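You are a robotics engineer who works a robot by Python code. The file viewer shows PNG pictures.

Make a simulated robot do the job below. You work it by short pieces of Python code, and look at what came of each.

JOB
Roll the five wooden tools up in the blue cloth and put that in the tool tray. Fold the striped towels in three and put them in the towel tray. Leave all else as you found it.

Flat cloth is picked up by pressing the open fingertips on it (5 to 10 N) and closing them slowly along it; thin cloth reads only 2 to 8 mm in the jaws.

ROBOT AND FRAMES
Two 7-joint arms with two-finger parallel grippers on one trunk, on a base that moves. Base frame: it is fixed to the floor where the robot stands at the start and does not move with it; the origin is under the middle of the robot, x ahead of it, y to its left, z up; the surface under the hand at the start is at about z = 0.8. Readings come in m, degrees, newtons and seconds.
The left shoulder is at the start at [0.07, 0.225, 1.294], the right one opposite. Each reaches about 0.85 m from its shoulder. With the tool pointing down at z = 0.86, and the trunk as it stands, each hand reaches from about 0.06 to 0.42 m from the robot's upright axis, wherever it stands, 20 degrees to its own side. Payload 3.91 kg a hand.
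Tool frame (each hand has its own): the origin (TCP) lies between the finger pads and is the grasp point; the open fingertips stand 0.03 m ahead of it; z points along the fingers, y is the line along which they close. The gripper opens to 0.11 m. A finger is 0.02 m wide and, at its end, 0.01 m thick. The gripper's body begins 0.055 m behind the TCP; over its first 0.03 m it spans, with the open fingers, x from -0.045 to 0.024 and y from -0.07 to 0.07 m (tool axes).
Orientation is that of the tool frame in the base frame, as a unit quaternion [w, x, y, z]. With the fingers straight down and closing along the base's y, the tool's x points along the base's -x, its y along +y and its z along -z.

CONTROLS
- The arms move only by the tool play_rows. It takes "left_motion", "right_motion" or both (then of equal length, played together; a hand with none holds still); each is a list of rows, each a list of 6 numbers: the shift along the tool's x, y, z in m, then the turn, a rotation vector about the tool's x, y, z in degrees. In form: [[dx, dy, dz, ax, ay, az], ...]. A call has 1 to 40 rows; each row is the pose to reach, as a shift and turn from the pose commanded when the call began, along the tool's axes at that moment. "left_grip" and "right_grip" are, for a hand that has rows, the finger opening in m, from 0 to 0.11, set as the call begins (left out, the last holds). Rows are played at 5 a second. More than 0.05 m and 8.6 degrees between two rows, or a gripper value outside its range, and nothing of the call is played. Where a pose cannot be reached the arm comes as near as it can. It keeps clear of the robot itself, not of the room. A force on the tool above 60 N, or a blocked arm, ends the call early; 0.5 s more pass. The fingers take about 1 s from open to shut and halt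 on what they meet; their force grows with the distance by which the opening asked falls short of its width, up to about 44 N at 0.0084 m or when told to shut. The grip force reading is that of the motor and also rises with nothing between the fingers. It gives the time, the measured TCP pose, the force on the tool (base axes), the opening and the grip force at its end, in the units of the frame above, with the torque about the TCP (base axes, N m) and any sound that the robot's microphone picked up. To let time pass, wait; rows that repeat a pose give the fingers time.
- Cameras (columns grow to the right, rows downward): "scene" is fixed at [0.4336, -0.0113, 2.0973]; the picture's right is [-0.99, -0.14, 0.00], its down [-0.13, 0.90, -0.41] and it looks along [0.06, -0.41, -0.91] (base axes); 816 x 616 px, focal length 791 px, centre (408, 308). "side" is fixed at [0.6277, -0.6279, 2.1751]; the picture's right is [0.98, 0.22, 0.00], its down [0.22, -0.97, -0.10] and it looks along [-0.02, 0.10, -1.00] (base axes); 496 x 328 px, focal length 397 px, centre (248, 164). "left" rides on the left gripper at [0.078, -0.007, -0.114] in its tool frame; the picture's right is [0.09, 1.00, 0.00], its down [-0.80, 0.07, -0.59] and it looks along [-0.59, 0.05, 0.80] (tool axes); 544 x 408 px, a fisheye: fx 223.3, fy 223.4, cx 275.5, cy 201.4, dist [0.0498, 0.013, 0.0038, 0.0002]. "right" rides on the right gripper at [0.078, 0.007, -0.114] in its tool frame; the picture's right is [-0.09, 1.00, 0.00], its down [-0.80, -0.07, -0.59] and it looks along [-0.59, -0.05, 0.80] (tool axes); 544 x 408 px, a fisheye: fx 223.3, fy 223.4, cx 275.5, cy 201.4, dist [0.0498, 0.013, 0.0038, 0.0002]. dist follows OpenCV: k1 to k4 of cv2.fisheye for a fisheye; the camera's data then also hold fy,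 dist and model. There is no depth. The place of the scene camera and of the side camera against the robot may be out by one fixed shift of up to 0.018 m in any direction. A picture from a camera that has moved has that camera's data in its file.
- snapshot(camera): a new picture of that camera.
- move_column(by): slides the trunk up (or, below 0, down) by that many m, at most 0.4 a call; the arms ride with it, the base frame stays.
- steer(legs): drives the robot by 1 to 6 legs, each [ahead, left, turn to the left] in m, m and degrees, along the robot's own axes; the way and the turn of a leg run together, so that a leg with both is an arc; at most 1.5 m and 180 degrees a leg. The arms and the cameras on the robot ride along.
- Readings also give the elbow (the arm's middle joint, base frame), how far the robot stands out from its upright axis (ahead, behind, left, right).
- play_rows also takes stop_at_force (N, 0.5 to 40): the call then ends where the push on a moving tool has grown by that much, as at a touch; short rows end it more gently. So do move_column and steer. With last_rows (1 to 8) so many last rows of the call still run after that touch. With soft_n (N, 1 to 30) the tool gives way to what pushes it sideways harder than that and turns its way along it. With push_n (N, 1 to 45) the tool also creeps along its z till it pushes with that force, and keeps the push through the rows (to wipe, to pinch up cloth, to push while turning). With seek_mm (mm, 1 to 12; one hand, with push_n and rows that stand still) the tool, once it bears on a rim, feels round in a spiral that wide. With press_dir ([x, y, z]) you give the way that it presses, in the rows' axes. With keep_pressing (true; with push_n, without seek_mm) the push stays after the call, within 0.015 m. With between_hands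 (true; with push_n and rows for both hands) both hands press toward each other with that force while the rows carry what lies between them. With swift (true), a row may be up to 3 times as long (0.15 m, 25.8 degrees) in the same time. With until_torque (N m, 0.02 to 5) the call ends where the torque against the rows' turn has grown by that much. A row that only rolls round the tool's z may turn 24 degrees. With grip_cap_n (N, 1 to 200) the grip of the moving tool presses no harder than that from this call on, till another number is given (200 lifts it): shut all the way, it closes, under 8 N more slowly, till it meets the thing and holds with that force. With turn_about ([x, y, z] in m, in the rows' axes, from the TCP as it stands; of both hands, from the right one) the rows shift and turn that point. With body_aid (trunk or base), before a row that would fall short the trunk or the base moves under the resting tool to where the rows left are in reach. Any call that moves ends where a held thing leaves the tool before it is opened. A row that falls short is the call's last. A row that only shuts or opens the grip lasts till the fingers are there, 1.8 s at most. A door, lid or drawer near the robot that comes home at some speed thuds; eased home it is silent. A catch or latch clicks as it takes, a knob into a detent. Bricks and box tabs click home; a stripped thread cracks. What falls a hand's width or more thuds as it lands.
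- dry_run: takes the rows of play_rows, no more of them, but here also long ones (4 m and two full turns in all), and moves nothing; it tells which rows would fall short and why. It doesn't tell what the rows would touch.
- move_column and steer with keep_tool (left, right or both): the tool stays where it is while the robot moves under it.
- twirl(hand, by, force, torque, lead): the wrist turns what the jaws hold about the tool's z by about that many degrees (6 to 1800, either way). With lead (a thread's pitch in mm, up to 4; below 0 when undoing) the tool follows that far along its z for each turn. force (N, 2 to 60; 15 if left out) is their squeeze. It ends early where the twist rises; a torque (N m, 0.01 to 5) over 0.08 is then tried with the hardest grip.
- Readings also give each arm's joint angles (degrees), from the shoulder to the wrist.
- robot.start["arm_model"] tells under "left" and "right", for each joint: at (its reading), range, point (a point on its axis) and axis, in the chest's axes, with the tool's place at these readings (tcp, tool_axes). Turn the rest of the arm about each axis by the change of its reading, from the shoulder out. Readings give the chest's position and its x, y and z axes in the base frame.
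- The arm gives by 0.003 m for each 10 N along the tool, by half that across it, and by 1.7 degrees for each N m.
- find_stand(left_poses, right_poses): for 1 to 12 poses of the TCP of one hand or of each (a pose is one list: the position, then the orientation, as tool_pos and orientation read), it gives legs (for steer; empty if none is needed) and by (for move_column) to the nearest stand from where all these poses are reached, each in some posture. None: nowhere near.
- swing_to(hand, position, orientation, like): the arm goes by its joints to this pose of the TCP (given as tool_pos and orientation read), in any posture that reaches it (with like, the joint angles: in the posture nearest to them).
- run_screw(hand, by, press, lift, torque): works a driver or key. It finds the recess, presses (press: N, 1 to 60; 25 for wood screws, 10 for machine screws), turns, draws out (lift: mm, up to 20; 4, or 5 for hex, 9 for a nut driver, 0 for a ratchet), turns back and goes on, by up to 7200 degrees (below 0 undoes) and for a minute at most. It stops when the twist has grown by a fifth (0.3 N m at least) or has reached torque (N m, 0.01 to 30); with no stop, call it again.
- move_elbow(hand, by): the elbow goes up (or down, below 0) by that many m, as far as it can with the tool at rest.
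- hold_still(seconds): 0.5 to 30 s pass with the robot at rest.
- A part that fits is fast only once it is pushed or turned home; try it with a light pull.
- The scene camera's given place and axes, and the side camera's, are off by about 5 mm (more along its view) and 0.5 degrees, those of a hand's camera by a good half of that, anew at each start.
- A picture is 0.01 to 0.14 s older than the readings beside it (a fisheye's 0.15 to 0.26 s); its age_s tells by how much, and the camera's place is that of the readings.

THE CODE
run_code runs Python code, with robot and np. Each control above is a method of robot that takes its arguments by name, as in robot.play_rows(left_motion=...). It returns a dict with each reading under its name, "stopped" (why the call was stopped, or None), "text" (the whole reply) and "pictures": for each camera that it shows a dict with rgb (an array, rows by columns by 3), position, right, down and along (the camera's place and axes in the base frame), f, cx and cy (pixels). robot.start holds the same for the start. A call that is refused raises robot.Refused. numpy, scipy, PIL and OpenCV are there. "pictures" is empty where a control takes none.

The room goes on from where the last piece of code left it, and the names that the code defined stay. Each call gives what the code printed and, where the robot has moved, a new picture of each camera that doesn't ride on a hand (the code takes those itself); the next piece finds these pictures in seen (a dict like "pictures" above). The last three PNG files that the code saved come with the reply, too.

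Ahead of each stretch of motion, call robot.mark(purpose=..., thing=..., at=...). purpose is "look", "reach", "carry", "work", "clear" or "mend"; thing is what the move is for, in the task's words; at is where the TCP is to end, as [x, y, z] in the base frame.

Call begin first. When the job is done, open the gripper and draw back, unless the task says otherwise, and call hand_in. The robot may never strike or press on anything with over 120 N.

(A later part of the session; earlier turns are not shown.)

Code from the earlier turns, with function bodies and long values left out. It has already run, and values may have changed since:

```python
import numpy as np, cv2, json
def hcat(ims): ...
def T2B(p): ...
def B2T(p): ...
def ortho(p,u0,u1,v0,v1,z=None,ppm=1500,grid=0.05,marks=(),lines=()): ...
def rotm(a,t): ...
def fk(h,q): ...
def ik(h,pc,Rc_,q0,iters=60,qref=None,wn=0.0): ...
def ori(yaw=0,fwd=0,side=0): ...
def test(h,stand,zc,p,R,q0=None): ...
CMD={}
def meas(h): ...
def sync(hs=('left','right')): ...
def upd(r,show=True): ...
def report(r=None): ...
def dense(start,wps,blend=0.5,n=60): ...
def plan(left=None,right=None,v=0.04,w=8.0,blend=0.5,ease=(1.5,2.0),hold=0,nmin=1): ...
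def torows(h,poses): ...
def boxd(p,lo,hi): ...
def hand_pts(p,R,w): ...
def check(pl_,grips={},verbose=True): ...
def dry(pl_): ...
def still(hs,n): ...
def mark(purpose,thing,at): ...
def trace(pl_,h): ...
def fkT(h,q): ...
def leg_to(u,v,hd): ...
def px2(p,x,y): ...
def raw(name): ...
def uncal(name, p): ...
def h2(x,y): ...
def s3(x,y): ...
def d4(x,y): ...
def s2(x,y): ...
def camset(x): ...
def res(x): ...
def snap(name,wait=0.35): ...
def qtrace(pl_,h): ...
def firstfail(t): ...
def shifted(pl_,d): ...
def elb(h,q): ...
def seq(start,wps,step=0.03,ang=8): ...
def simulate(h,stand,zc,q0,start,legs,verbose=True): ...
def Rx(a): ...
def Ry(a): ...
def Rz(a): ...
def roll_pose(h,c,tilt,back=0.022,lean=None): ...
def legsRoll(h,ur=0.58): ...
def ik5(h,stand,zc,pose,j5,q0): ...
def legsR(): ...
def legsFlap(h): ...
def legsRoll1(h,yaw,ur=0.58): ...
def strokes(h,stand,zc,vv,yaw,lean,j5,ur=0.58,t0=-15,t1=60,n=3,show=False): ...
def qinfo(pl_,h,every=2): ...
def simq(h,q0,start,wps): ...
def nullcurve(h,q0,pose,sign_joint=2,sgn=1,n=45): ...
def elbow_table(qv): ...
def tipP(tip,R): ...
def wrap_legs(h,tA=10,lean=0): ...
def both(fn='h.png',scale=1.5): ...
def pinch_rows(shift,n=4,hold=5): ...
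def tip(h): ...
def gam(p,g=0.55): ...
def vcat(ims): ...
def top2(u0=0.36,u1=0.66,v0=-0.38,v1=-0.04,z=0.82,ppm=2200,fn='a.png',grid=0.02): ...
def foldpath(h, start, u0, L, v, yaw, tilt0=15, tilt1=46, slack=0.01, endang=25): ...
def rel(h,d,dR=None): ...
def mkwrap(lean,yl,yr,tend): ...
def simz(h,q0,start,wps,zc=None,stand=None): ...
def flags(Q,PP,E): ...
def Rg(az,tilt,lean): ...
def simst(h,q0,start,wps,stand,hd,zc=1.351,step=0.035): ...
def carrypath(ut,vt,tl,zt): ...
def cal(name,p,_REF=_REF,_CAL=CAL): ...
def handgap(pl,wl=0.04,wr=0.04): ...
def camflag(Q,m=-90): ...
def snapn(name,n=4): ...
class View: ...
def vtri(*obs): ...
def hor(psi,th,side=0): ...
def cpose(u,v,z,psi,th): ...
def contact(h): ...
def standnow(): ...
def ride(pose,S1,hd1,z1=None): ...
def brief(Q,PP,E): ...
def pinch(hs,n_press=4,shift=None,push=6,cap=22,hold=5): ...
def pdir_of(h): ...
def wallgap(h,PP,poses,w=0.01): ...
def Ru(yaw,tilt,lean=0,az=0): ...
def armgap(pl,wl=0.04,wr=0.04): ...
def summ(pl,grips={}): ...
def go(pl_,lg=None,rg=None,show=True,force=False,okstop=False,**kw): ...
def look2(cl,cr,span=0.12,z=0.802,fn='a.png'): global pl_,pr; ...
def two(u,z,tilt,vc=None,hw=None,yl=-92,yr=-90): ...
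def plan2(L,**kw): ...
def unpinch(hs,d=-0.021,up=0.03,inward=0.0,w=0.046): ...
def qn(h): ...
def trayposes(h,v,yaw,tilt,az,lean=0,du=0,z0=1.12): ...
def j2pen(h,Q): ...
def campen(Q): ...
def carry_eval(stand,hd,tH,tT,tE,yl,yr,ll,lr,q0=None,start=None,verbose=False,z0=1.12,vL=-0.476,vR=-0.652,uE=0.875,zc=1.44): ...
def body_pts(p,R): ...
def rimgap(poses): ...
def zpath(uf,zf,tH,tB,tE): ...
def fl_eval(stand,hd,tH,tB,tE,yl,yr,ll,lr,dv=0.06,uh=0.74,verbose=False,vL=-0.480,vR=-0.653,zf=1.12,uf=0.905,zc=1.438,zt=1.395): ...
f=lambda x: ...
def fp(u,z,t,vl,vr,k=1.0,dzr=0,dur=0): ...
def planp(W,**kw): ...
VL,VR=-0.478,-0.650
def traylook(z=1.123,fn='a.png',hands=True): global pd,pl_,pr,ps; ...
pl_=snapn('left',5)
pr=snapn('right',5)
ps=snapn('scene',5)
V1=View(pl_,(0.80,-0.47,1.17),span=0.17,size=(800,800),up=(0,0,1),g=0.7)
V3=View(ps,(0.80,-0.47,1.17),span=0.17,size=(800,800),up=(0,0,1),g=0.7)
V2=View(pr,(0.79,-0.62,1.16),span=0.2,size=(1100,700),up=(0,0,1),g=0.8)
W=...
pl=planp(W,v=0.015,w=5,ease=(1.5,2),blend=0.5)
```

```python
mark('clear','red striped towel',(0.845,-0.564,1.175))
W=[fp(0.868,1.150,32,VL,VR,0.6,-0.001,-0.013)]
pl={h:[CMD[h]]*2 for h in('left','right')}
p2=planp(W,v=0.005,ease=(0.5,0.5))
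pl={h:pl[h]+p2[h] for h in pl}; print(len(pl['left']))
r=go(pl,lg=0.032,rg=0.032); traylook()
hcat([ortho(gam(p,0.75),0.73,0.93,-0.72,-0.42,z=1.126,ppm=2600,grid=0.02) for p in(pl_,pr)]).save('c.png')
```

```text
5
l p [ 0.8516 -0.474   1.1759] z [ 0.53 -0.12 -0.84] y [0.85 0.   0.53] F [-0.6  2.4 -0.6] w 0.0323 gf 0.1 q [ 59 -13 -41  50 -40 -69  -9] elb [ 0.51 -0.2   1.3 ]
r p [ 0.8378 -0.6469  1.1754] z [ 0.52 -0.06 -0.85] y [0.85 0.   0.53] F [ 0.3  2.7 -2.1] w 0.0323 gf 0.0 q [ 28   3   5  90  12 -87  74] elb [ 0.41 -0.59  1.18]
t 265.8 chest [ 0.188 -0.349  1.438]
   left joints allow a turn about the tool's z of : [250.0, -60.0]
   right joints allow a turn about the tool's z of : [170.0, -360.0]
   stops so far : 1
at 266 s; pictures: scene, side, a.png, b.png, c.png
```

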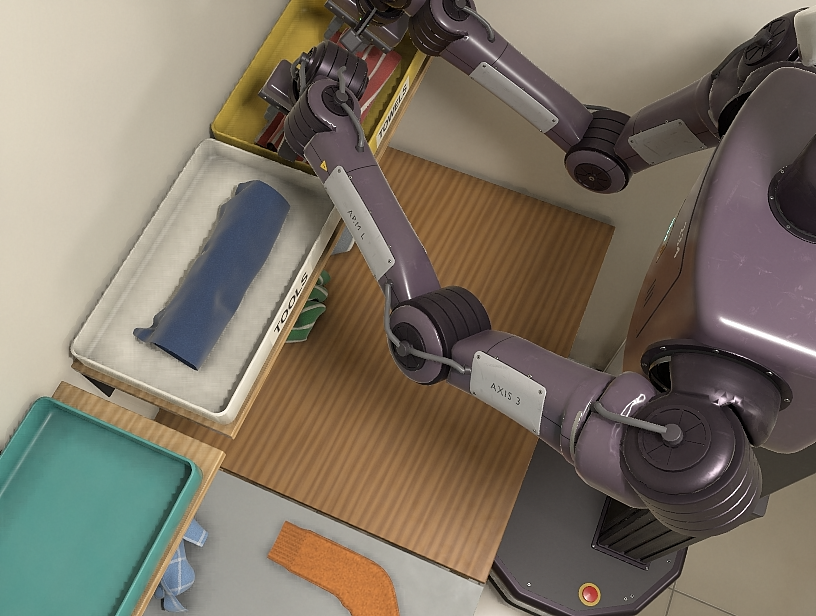

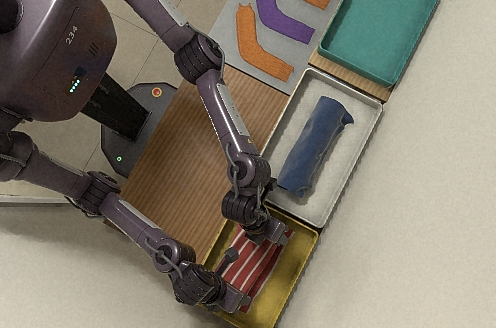

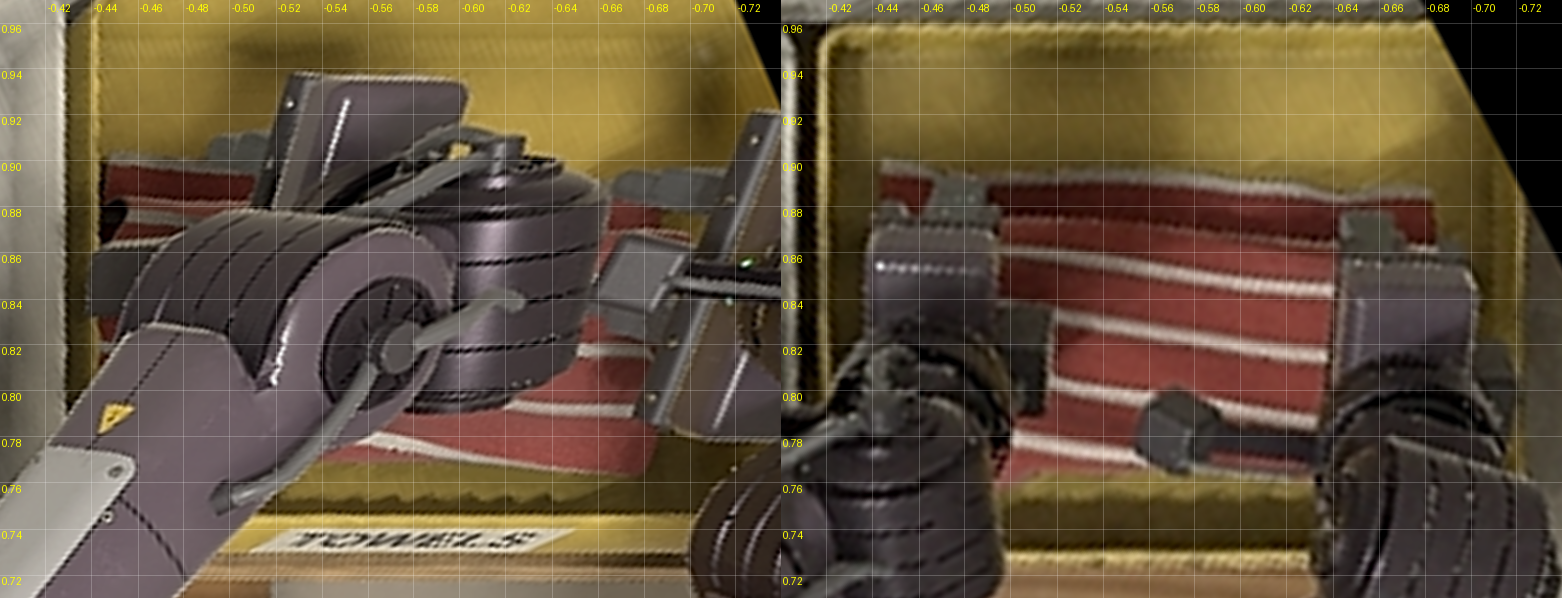

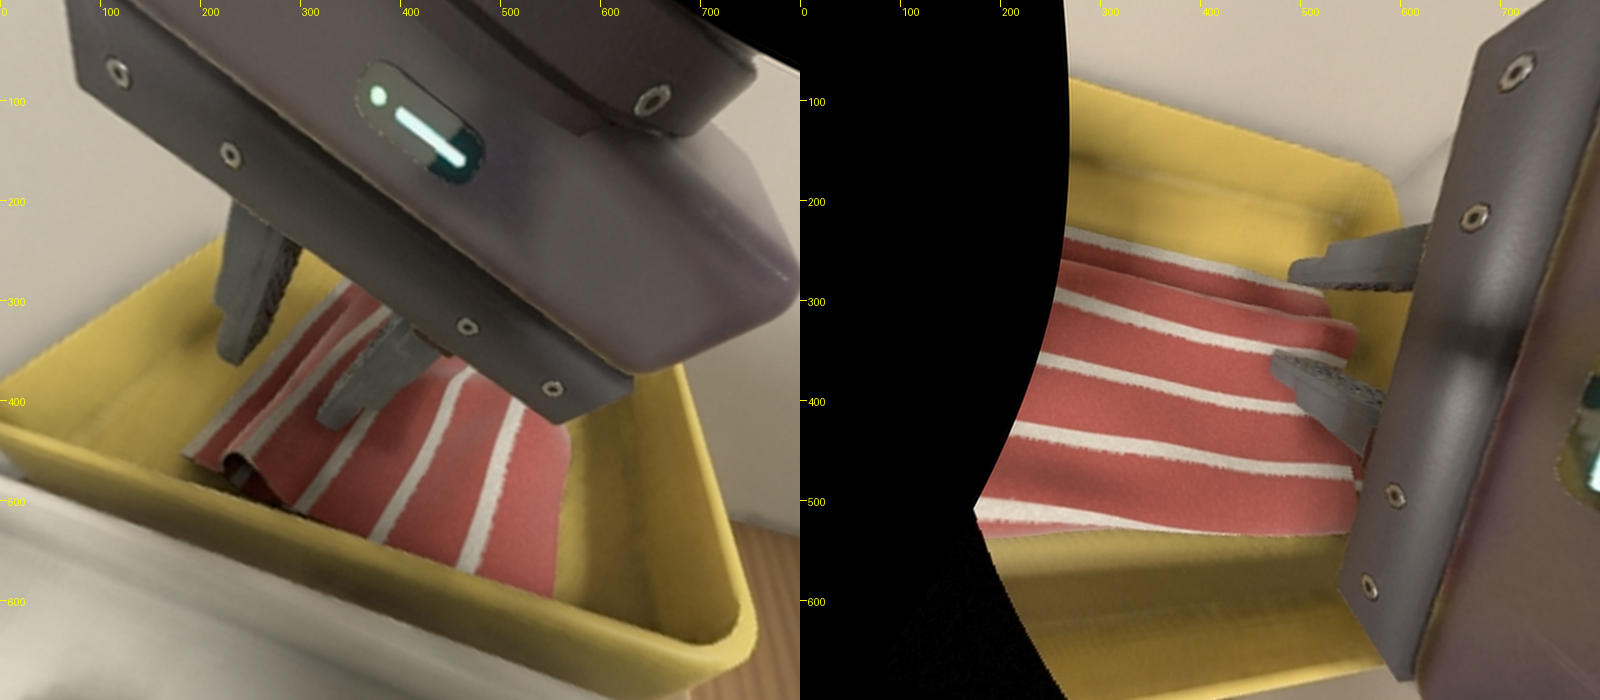

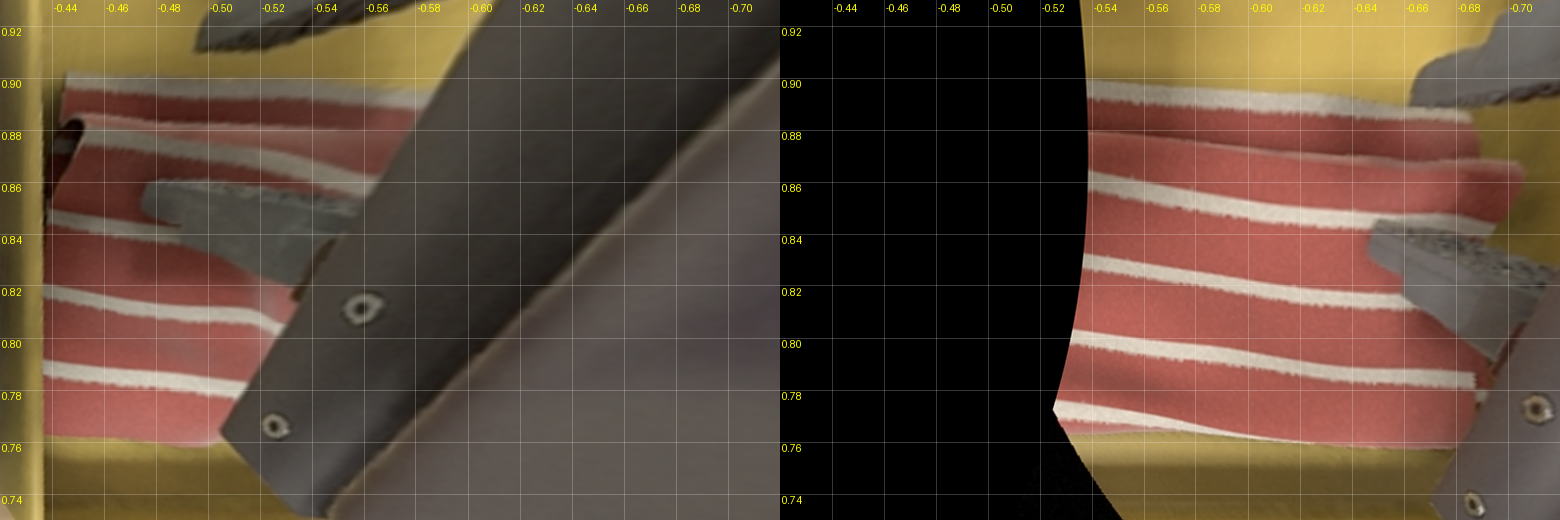

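```python
mark('work','red striped towel',(0.855,-0.564,1.165))
W=[fp(0.852,1.148,32,VL,VR,0.6,-0.001,-0.016),fp(0.845,1.139,32,VL,VR,0.6,-0.001,-0.018)]
pl=planp(W,v=0.015,ease=(0.8,1)); print(rimgap(pl['left']),rimgap(pl['right']))
go(pl,show=False); print(contact('left'),contact('right'))
out={}
for h,d in(('left',0.034),('right',0.048)):
    p_,R_=CMD[h]; out[h]=[(p_,R_)]*2+[(p_+[d*k,0,0],R_) for k in(0.08,0.22,0.38,0.54,0.70,0.85,0.96,1.0)]
r=go(out,push_n=3,press_dir=pdir_of('right')); print(contact('left'),contact('right'))
traylook()
hcat([ortho(gam(p,0.75),0.73,0.93,-0.72,-0.42,z=1.126,ppm=2600,grid=0.02) for p in(pl_,pr)]).save('c.png')
```

```text
0.010967144491234246 0.014744201989629313
[ 0.8457 -0.4681  1.1379] [ 0.8273 -0.64    1.1375]
l p [ 0.8621 -0.4741  1.1649] z [ 0.52 -0.12 -0.84] y [0.85 0.   0.53] F [-3.3  3.6  1.5] w 0.0321 gf 0.1 q [ 60 -14 -43  45 -37 -65 -11] elb [ 0.51 -0.21  1.31]
r p [ 0.8576 -0.6464  1.1657] z [ 0.52 -0.06 -0.85] y [0.85 0.   0.53] F [-0.6  4.   2.3] w 0.0323 gf 0.1 q [ 31   2   5  84  12 -84  73] elb [ 0.42 -0.59  1.19]
t 269.4 chest [ 0.187 -0.349  1.438]
   left joints allow a turn about the tool's z of : [240.0, -50.0]
   right joints allow a turn about the tool's z of : [140.0, -360.0]
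   stops so far : 1
[ 0.8785 -0.4679  1.1386] [ 0.8737 -0.6383  1.1397]
at 269 s; pictures: scene, side, a.png, b.png, c.png
```

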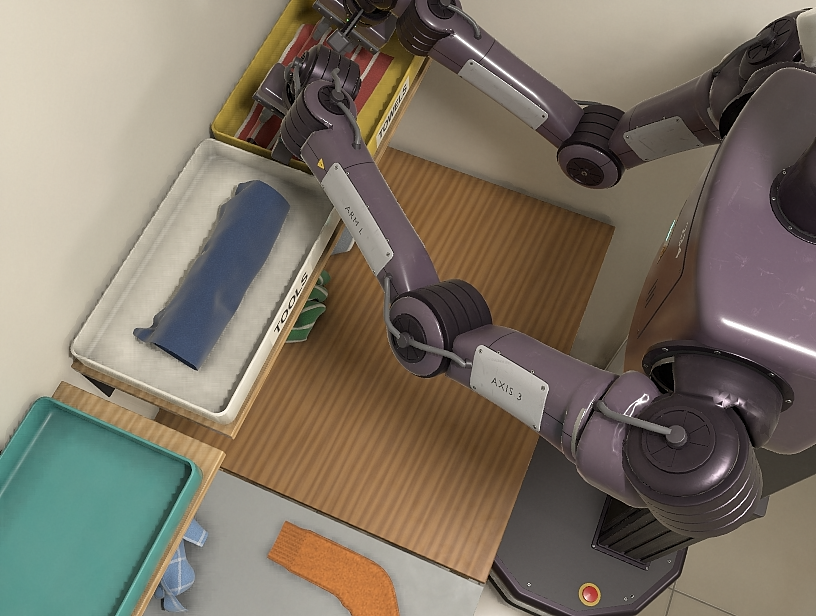

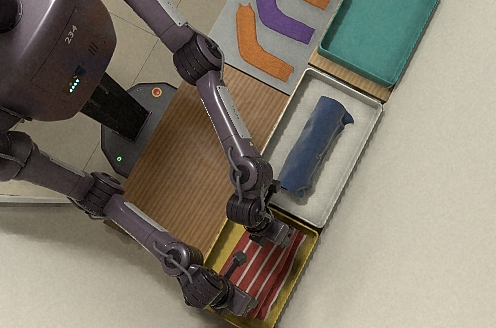

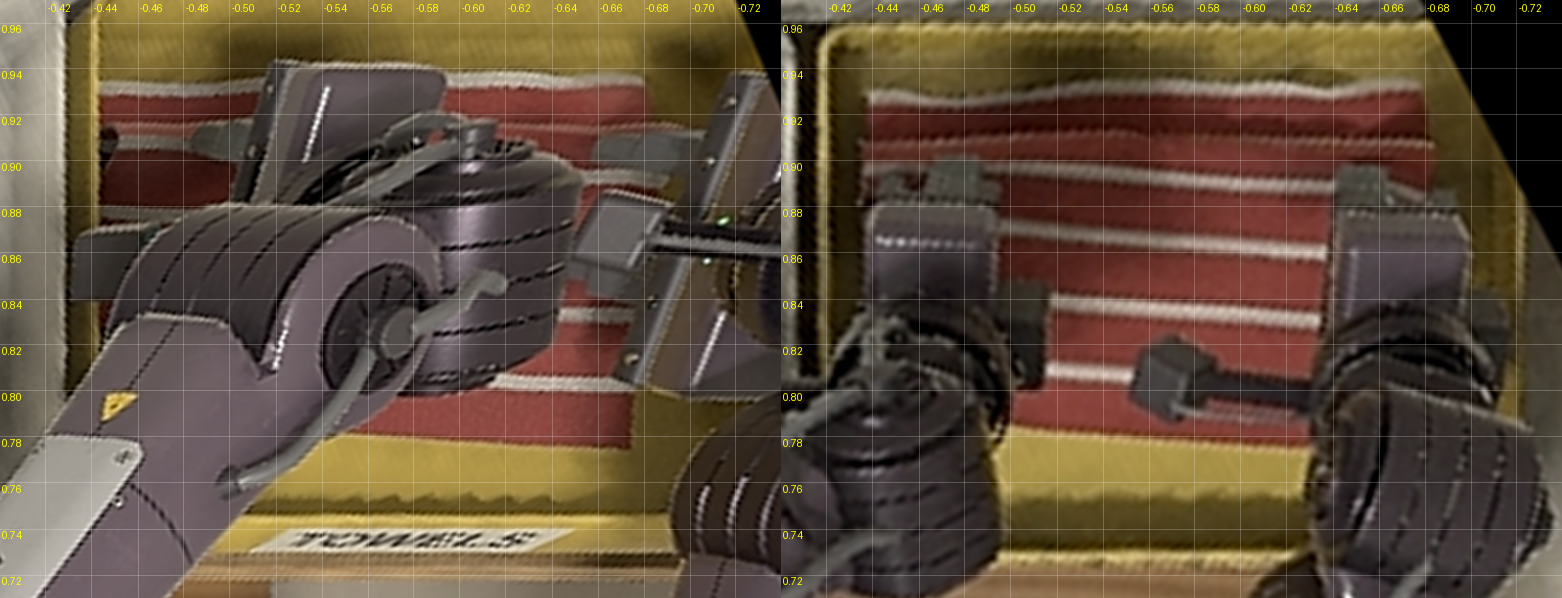

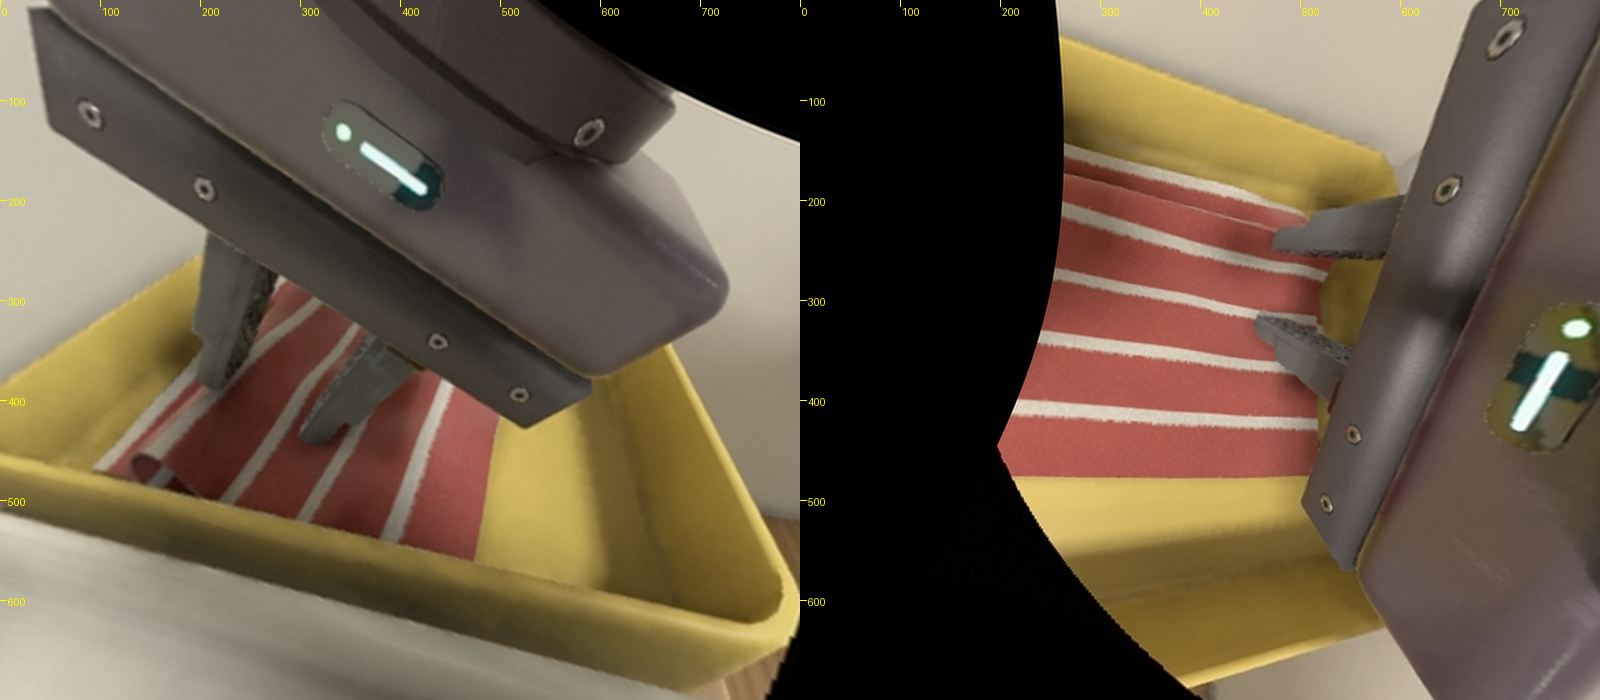

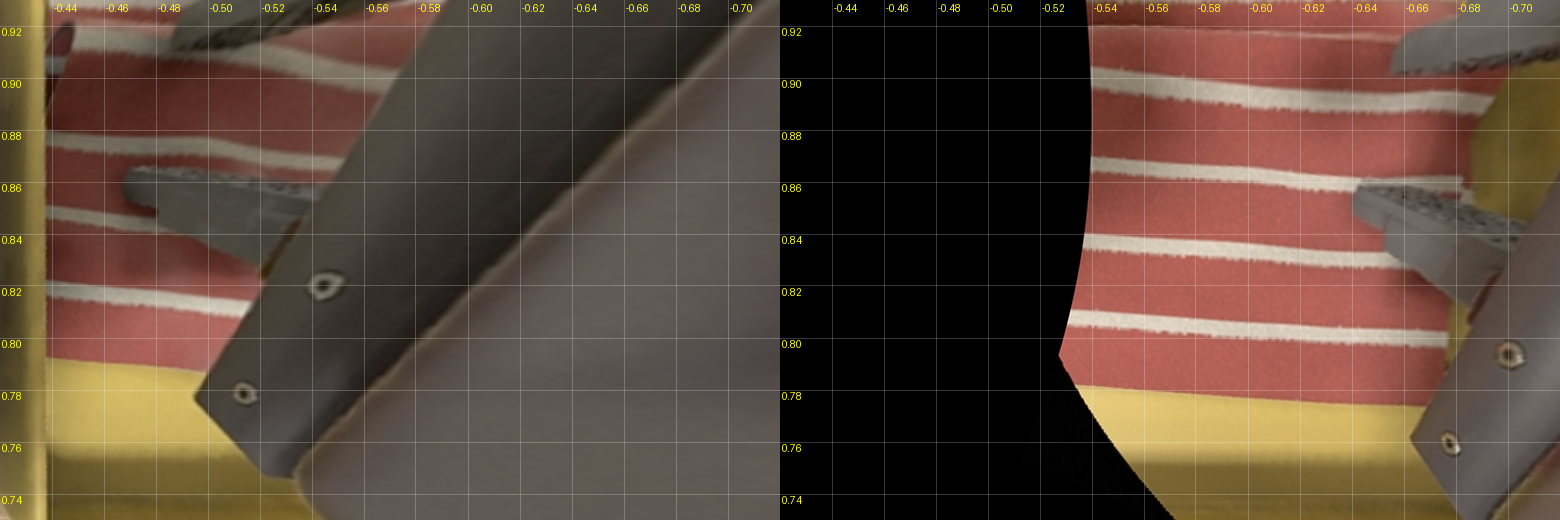

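```python
def lowpt(p,R,w):
    P=hand_pts(p,R,w)[0]; return P[P[:,2].argmin()]
sync()
for h in('left','right'): print(h,lowpt(*CMD[h],0.032).round(4),tip(h))
def lowpose(h,u,v,z,t,ln,w=0.0):
    R=Ru(-90,t,ln); p=np.zeros(3); lp=lowpt(p,R,w); tp=R[:,2]*0.03
    return (np.array([u-lp[0],v-tp[1],z-lp[2]]),R)
ZC={h:lowpt(*CMD[h],0.032)[2] for h in('left','right')}
Wl=[lowpose('left',0.868,VL,ZC['left']+0.012,36,-5),lowpose('left',0.870,VL,ZC['left']+0.0045,38,-4),lowpose('left',0.905,VL,ZC['left']+0.0045,42,-4)]
Wr=[lowpose('right',0.862,VR+0.005,ZC['right']+0.012,36,-3),lowpose('right',0.864,VR+0.005,ZC['right']+0.004,38,-2),lowpose('right',0.912,VR+0.005,ZC['right']+0.004,42,-2)]
pl=plan(left=Wl,right=Wr,v=0.008,w=3,blend=0.2); summ(pl,{'left':0.0,'right':0.0}); print(dry(pl)[:400])
hcat([View(pl_,(0.89,-0.45,1.13),span=0.12,size=(800,700),up=(0,0,1),g=0.65).im,View(ps,(0.89,-0.45,1.13),span=0.12,size=(800,700),up=(0,0,1),g=0.65).im]).save('a.png')
```

```text
left [ 0.8564 -0.468   1.1248] [ 0.8778 -0.4778  1.1396]
right [ 0.8515 -0.6383  1.126 ] [ 0.8733 -0.6482  1.1402]
 check left 10 rows {'shelf': 0.0, 'wall': 0.213, 'back': 0.04, 'body_z': 0.35, 'tip_z': 0.329, 'err': 0.0} q_end [ 64. -14. -57.  38. -24. -56. -12.]
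 check right 10 rows {'shelf': 0.0, 'wall': 0.043, 'back': 0.033, 'body_z': 0.322, 'tip_z': 0.33, 'err': 0.0} q_end [ 34.  -3.  12.  77.   8. -68.  70.]
     left minJ2 -14 (J1 64) minJ6 -65 |J5| 36 |J3| 57 J4 38-48 J7 -12..-9 elbv -0.211 
     right minJ2 -3 (J1 34) minJ6 -82 |J5| 12 |J3| 12 J4 77-88 J7 70..72 elbv -0.581 
     gap (np.float64(0.023), 9)
every row is in reach
at 269 s; pictures: scene, side, a.png
```

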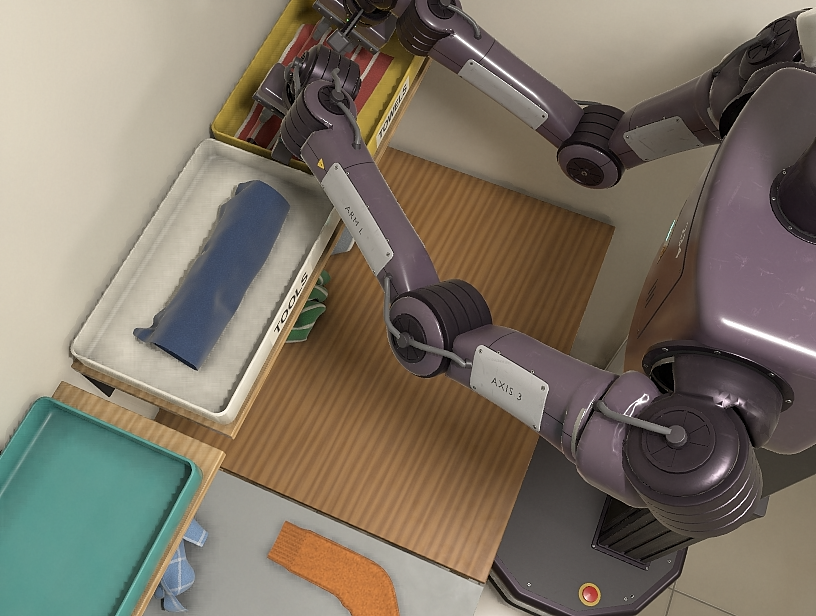

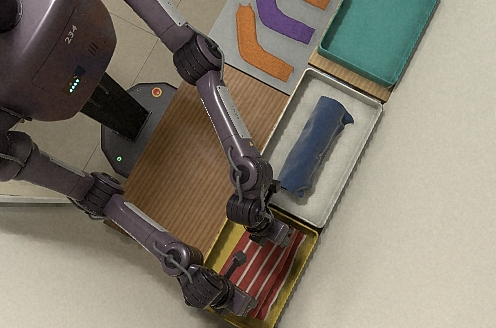

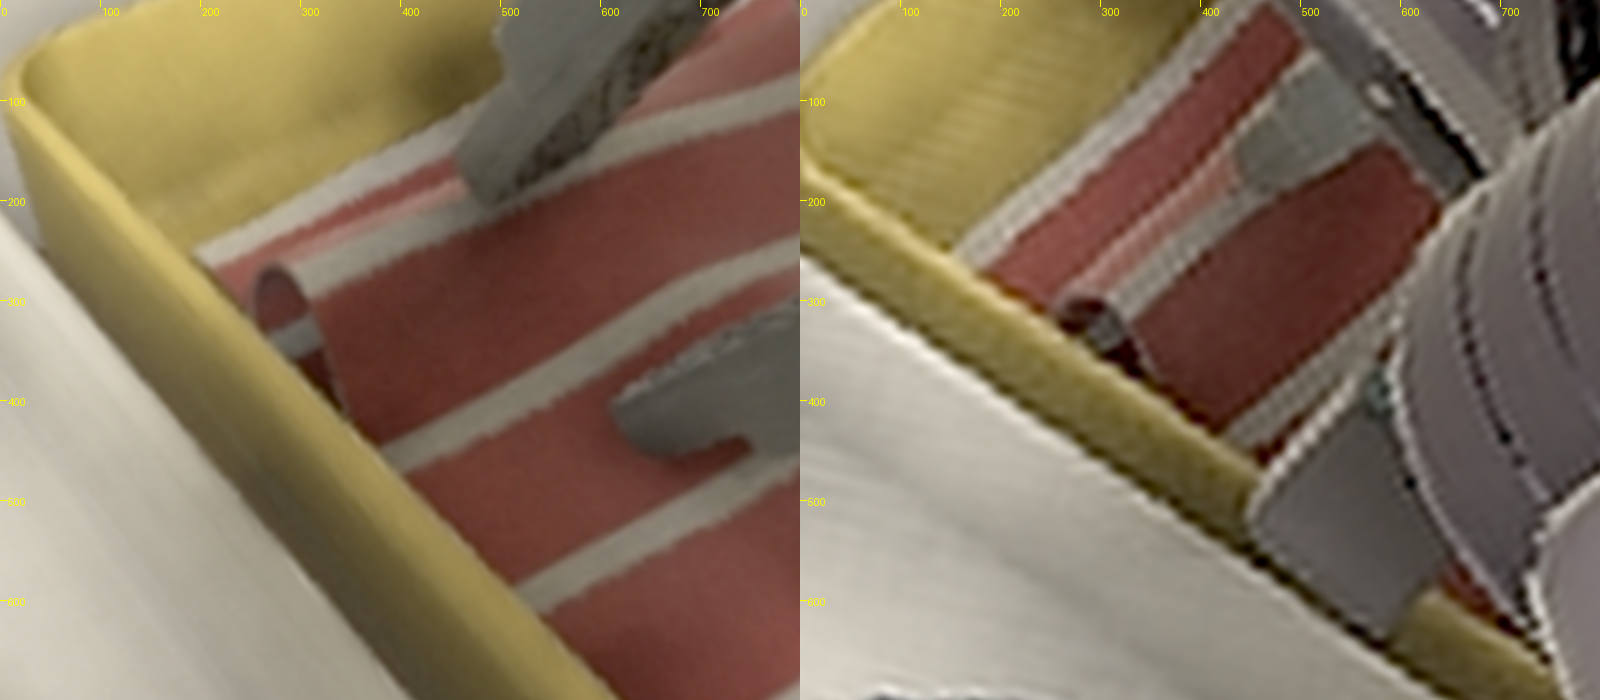

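```python
mark('work','red striped towel',(0.895,-0.562,1.16))
pre={h:[(CMD[h][0]+[0,0,z],CMD[h][1]) for z in(0.002,0.003,0.003)] for h in('left','right')}
C0=dict(CMD)
for h in pre: CMD[h]=pre[h][-1]
p2=plan(left=Wl[1:],right=Wr[1:],v=0.008,w=3,blend=0.2,ease=(1,1.5))
CMD.update(C0)
pl={h:pre[h]+p2[h] for h in pre}; print(len(pl['left']))
r=go(pl,lg=0.0,rg=0.0,grip_cap_n=200)
traylook()
hcat([ortho(gam(p,0.75),0.75,0.96,-0.72,-0.42,z=1.126,ppm=2600,grid=0.02) for p in(pl_,pr)]).save('c.png')
```

```text
12
l p [ 0.8934 -0.4767  1.1574] z [ 0.67 -0.07 -0.74] y [ 0.74 -0.    0.67] F [-0.2  3.9 -0.3] w 0.0 gf 33.6 q [ 64 -13 -56  41 -25 -58 -12] elb [ 0.51 -0.21  1.32]
r p [ 0.8997 -0.644   1.1586] z [ 0.67 -0.04 -0.74] y [0.74 0.   0.67] F [1.2 1.9 0.3] w 0.0 gf 33.1 q [ 33  -3  11  79   8 -68  70] elb [ 0.43 -0.56  1.2 ]
t 272.2 chest [ 0.188 -0.349  1.438]
   left joints allow a turn about the tool's z of : [170.0, -60.0]
   right joints allow a turn about the tool's z of : [60.0, -360.0]
   stops so far : 1
at 272 s; pictures: scene, side, a.png, b.png, c.png
```

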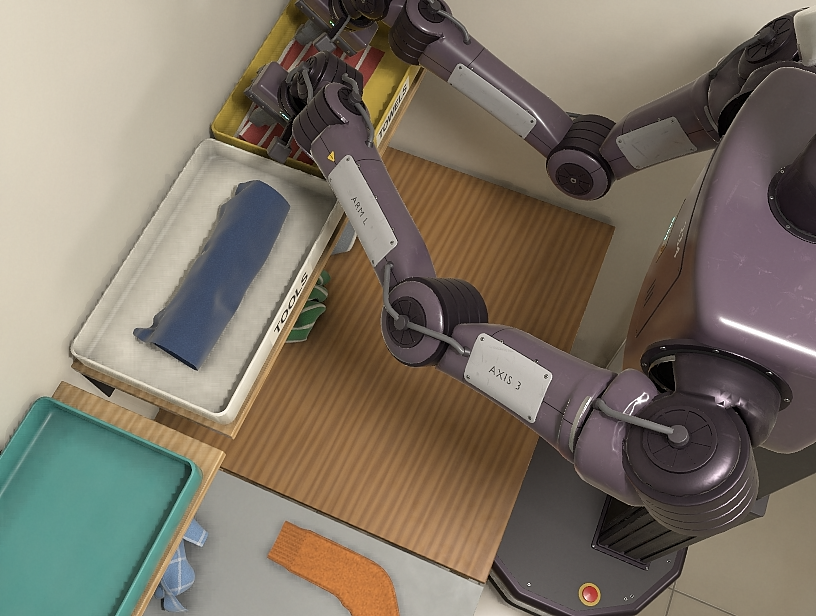

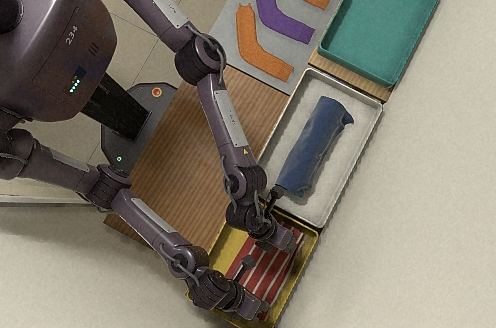

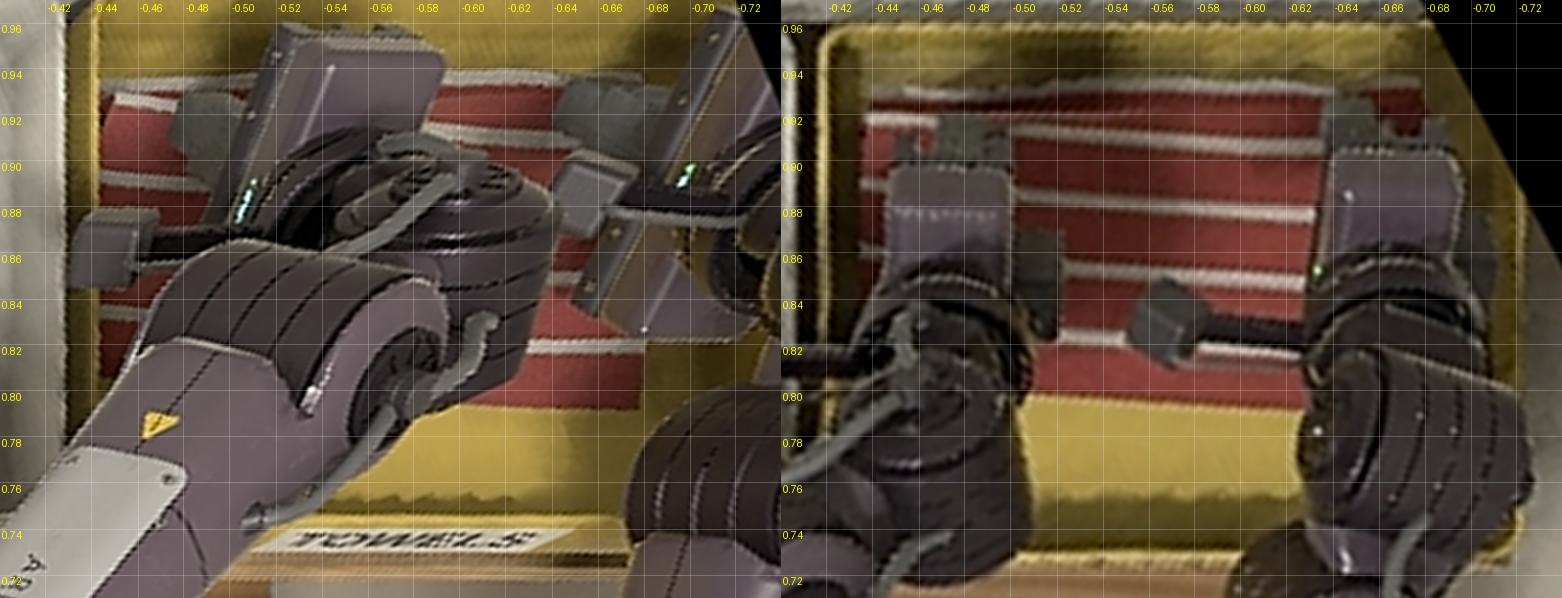

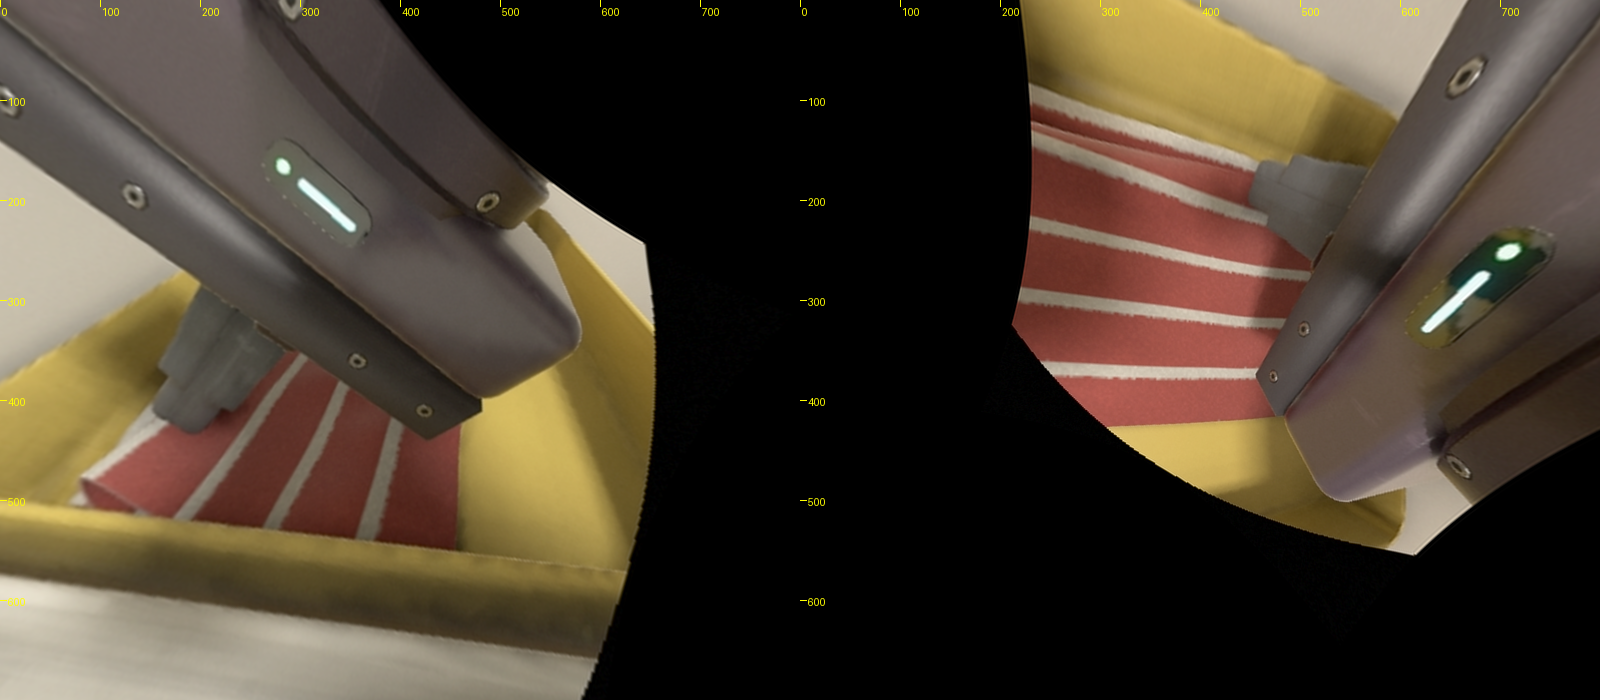

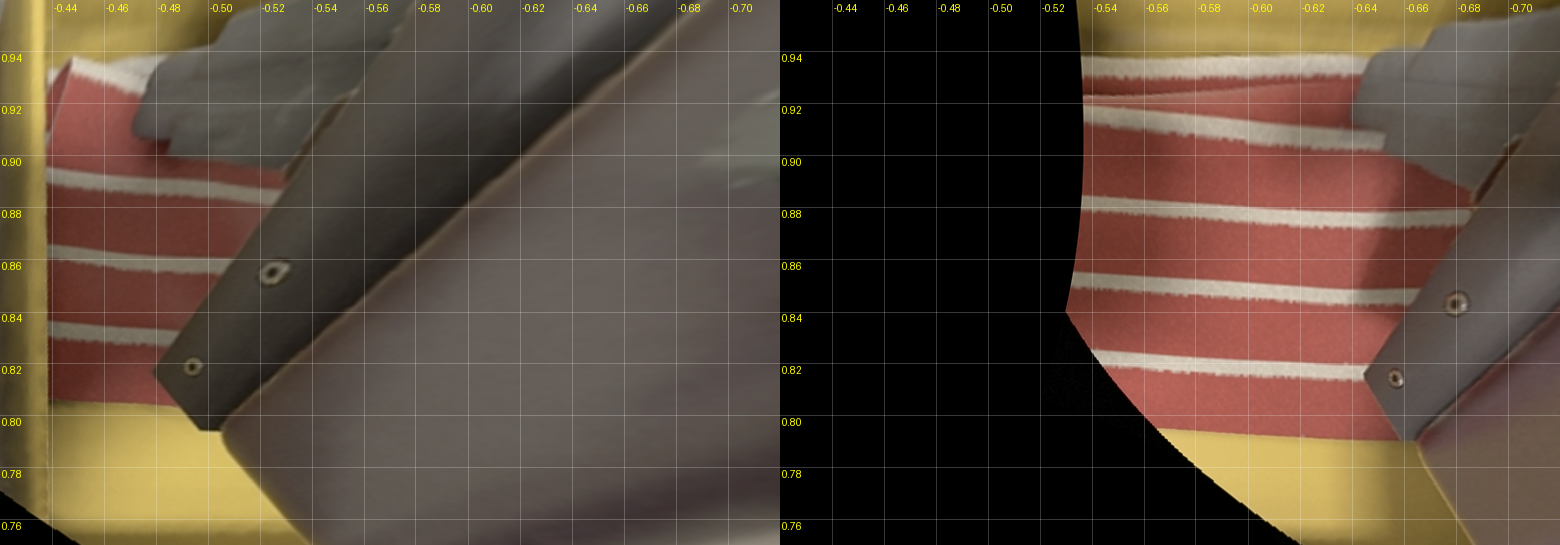

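```python
mark('work','red striped towel',(0.90,-0.562,1.16))
Wl=[lowpose('left',0.912,VL,ZC['left']+0.004,43,-4),lowpose('left',0.913,VL,ZC['left']+0.022,45,-4)]
Wr=[lowpose('right',0.925,VR+0.005,ZC['right']+0.0035,42,-2),lowpose('right',0.925,VR+0.005,ZC['right']+0.022,44,-2)]
p1=plan(left=Wl,right=Wr,v=0.008,w=3,blend=0.15,ease=(1,0.3))
C0=dict(CMD)
for h in p1: CMD[h]=p1[h][-1]
p2=plan(left=[tipP((0.87,VL+0.01,1.20),Ru(-90,48,-6)),tipP((0.70,-0.40,1.21),Ru(-90,52,-6))],right=[tipP((0.875,VR+0.015,1.20),Ru(-90,48,-3)),tipP((0.71,-0.60,1.21),Ru(-90,50,-3))],v=0.04,w=6,ease=(1.5,2))
CMD.update(C0)
pl={h:p1[h]+p2[h] for h in p1}; summ(pl,{'left':0,'right':0}); print(rimgap(pl['left']),rimgap(pl['right']))
go(p1,show=False)
mark('clear','red striped towel',(0.68,-0.5,1.23))
r=go(p2)
traylook()
```

```text
check left 13 rows {'shelf': 0.0, 'wall': 0.213, 'back': 0.033, 'body_z': 0.348, 'tip_z': 0.329, 'err': 0.0} q_end [ 38.  14. -56. 115. -35. -91.   2.]
 check right 13 rows {'shelf': 0.0, 'wall': 0.043, 'back': 0.02, 'body_z': 0.278, 'tip_z': 0.33, 'err': 0.0} q_end [ -4.   2.  -1. 134.  18. -79.  75.]
     left minJ2 -14 (J1 65) minJ6 -91 |J5| 35 |J3| 58 J4 37-115 J7 -12..2 elbv -0.212 CAM
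     right minJ2 -4 (J1 22) minJ6 -79 |J5| 18 |J3| 12 J4 74-134 J7 70..75 elbv -0.579 
     gap (np.float64(0.021), 2)
0.017083518055293213 0.01799387000385322
l p [ 0.678  -0.3949  1.2263] z [ 0.78 -0.11 -0.61] y [0.62 0.   0.79] F [-0.1  4.2 -1.5] w 0.0 gf 33.9 q [ 38  15 -56 116 -33 -90   0] elb [ 0.44 -0.06  1.21]
r p [ 0.6876 -0.5977  1.2267] z [ 0.76 -0.05 -0.64] y [ 0.64 -0.    0.76] F [ 1.8  1.1 -0.5] w 0.0 gf 32.8 q [ -4   3  -3 134  21 -79  73] elb [ 0.25 -0.58  1.14]
t 275.8 chest [ 0.186 -0.348  1.438]
   left joints allow a turn about the tool's z of : [210.0, -250.0]
   right joints allow a turn about the tool's z of : [160.0, -340.0]
   stops so far : 1
at 276 s; pictures: scene, side, a.png, b.png
```

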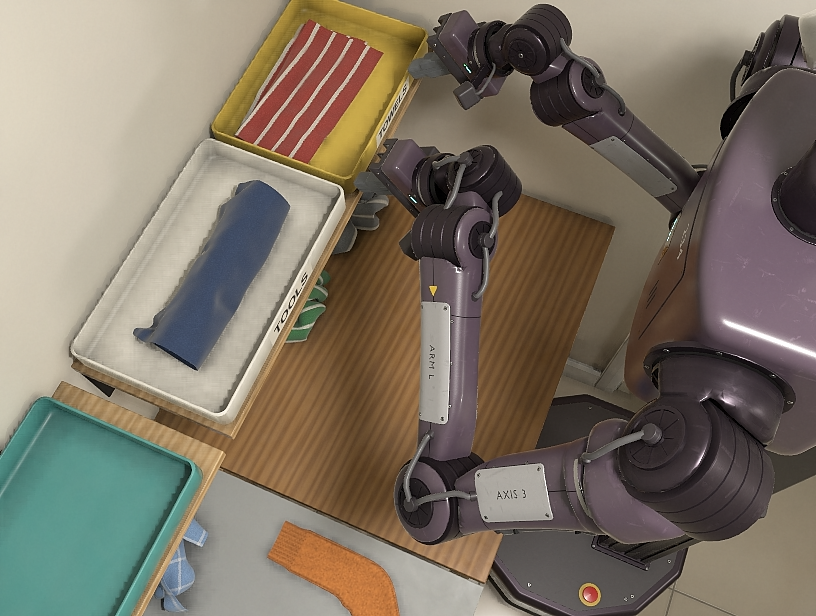

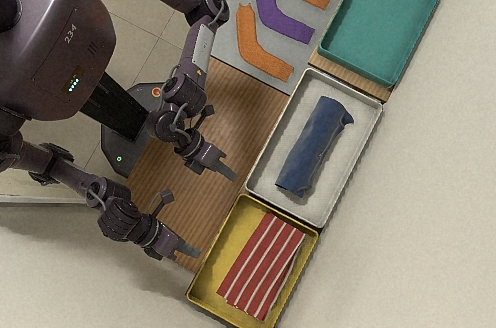

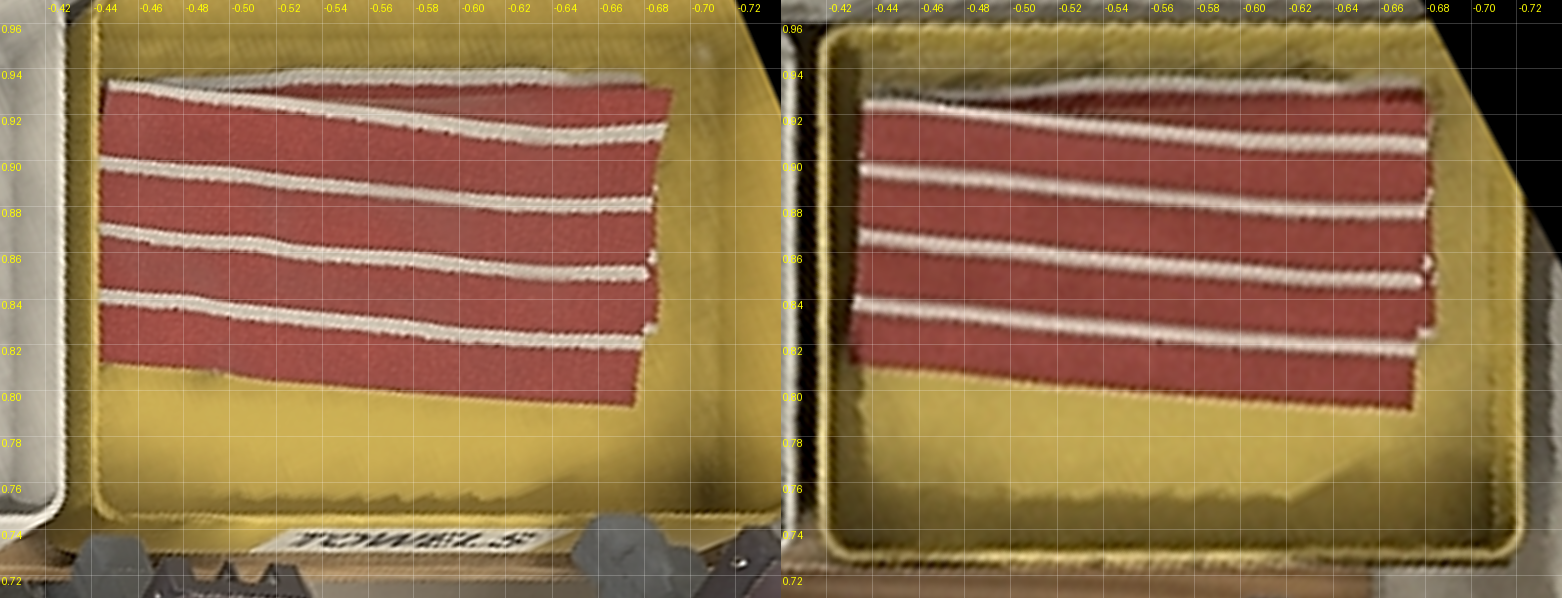

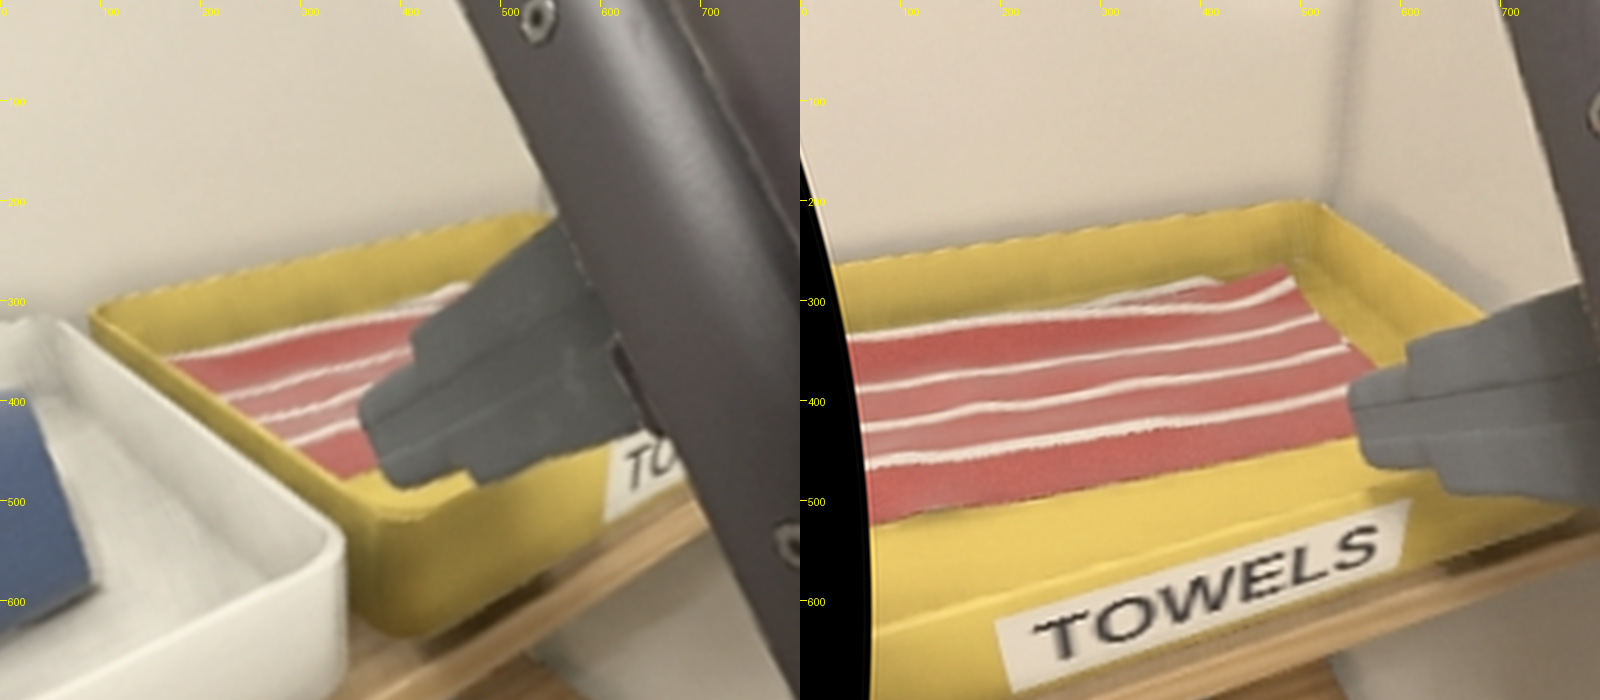

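```python
mark('mend','red striped towel',(0.84,-0.565,1.157))
zc_=ZC['right']
pl=plan(right=[tipP((0.81,-0.585,1.20),Ru(-90,44,-2)),lowpose('right',0.875,-0.565,zc_+0.025,38,0),lowpose('right',0.878,-0.565,zc_+0.001,36,0)],v=0.035,w=6,ease=(1.5,2.5))
summ(pl,{'left':0,'right':0}); print(rimgap(pl['right']))
go(pl,show=False)
p_,R_=CMD['right']
r=go({'right':[(p_,R_)]+[(p_+[-0.03*k,-0.004*k,0],R_) for k in(0.05,0.22,0.45,0.68,0.88,1.0)]},push_n=3,press_dir=pdir_of('right'))
print(lowpt(*CMD['right'],0))
traylook(hands=False)
```

```text
check right 8 rows {'shelf': 0.0, 'wall': 0.089, 'back': 0.066, 'body_z': 0.279, 'tip_z': 0.327, 'err': 0.0} q_end [ 30.  -4.  -0.  83.  16. -77.  74.]
     right minJ2 -4 (J1 30) minJ6 -83 |J5| 20 |J3| 3 J4 83-130 J7 73..74 elbv -0.581 
     gap (np.float64(0.047), 1)
0.03252071292363916
l p [ 0.6767 -0.3944  1.2267] z [ 0.78 -0.11 -0.62] y [0.62 0.   0.79] F [ 0.7  3.5 -0.8] w 0.0 gf 33.2 q [ 38  15 -56 116 -33 -90   0] elb [ 0.44 -0.06  1.21]
r p [ 0.8384 -0.5677  1.1556] z [ 0.6  0.  -0.8] y [ 0.8 -0.   0.6] F [2.7 0.9 4.1] w 0.0 gf 32.9 q [ 24  -3  -1  92  15 -79  77] elb [ 0.39 -0.56  1.17]
t 279.7 chest [ 0.186 -0.348  1.438]
   right joints allow a turn about the tool's z of : [60.0, -360.0]
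   stops so far : 1
[ 0.8482 -0.5777  1.1255]
at 280 s; pictures: scene, side, a.png
```

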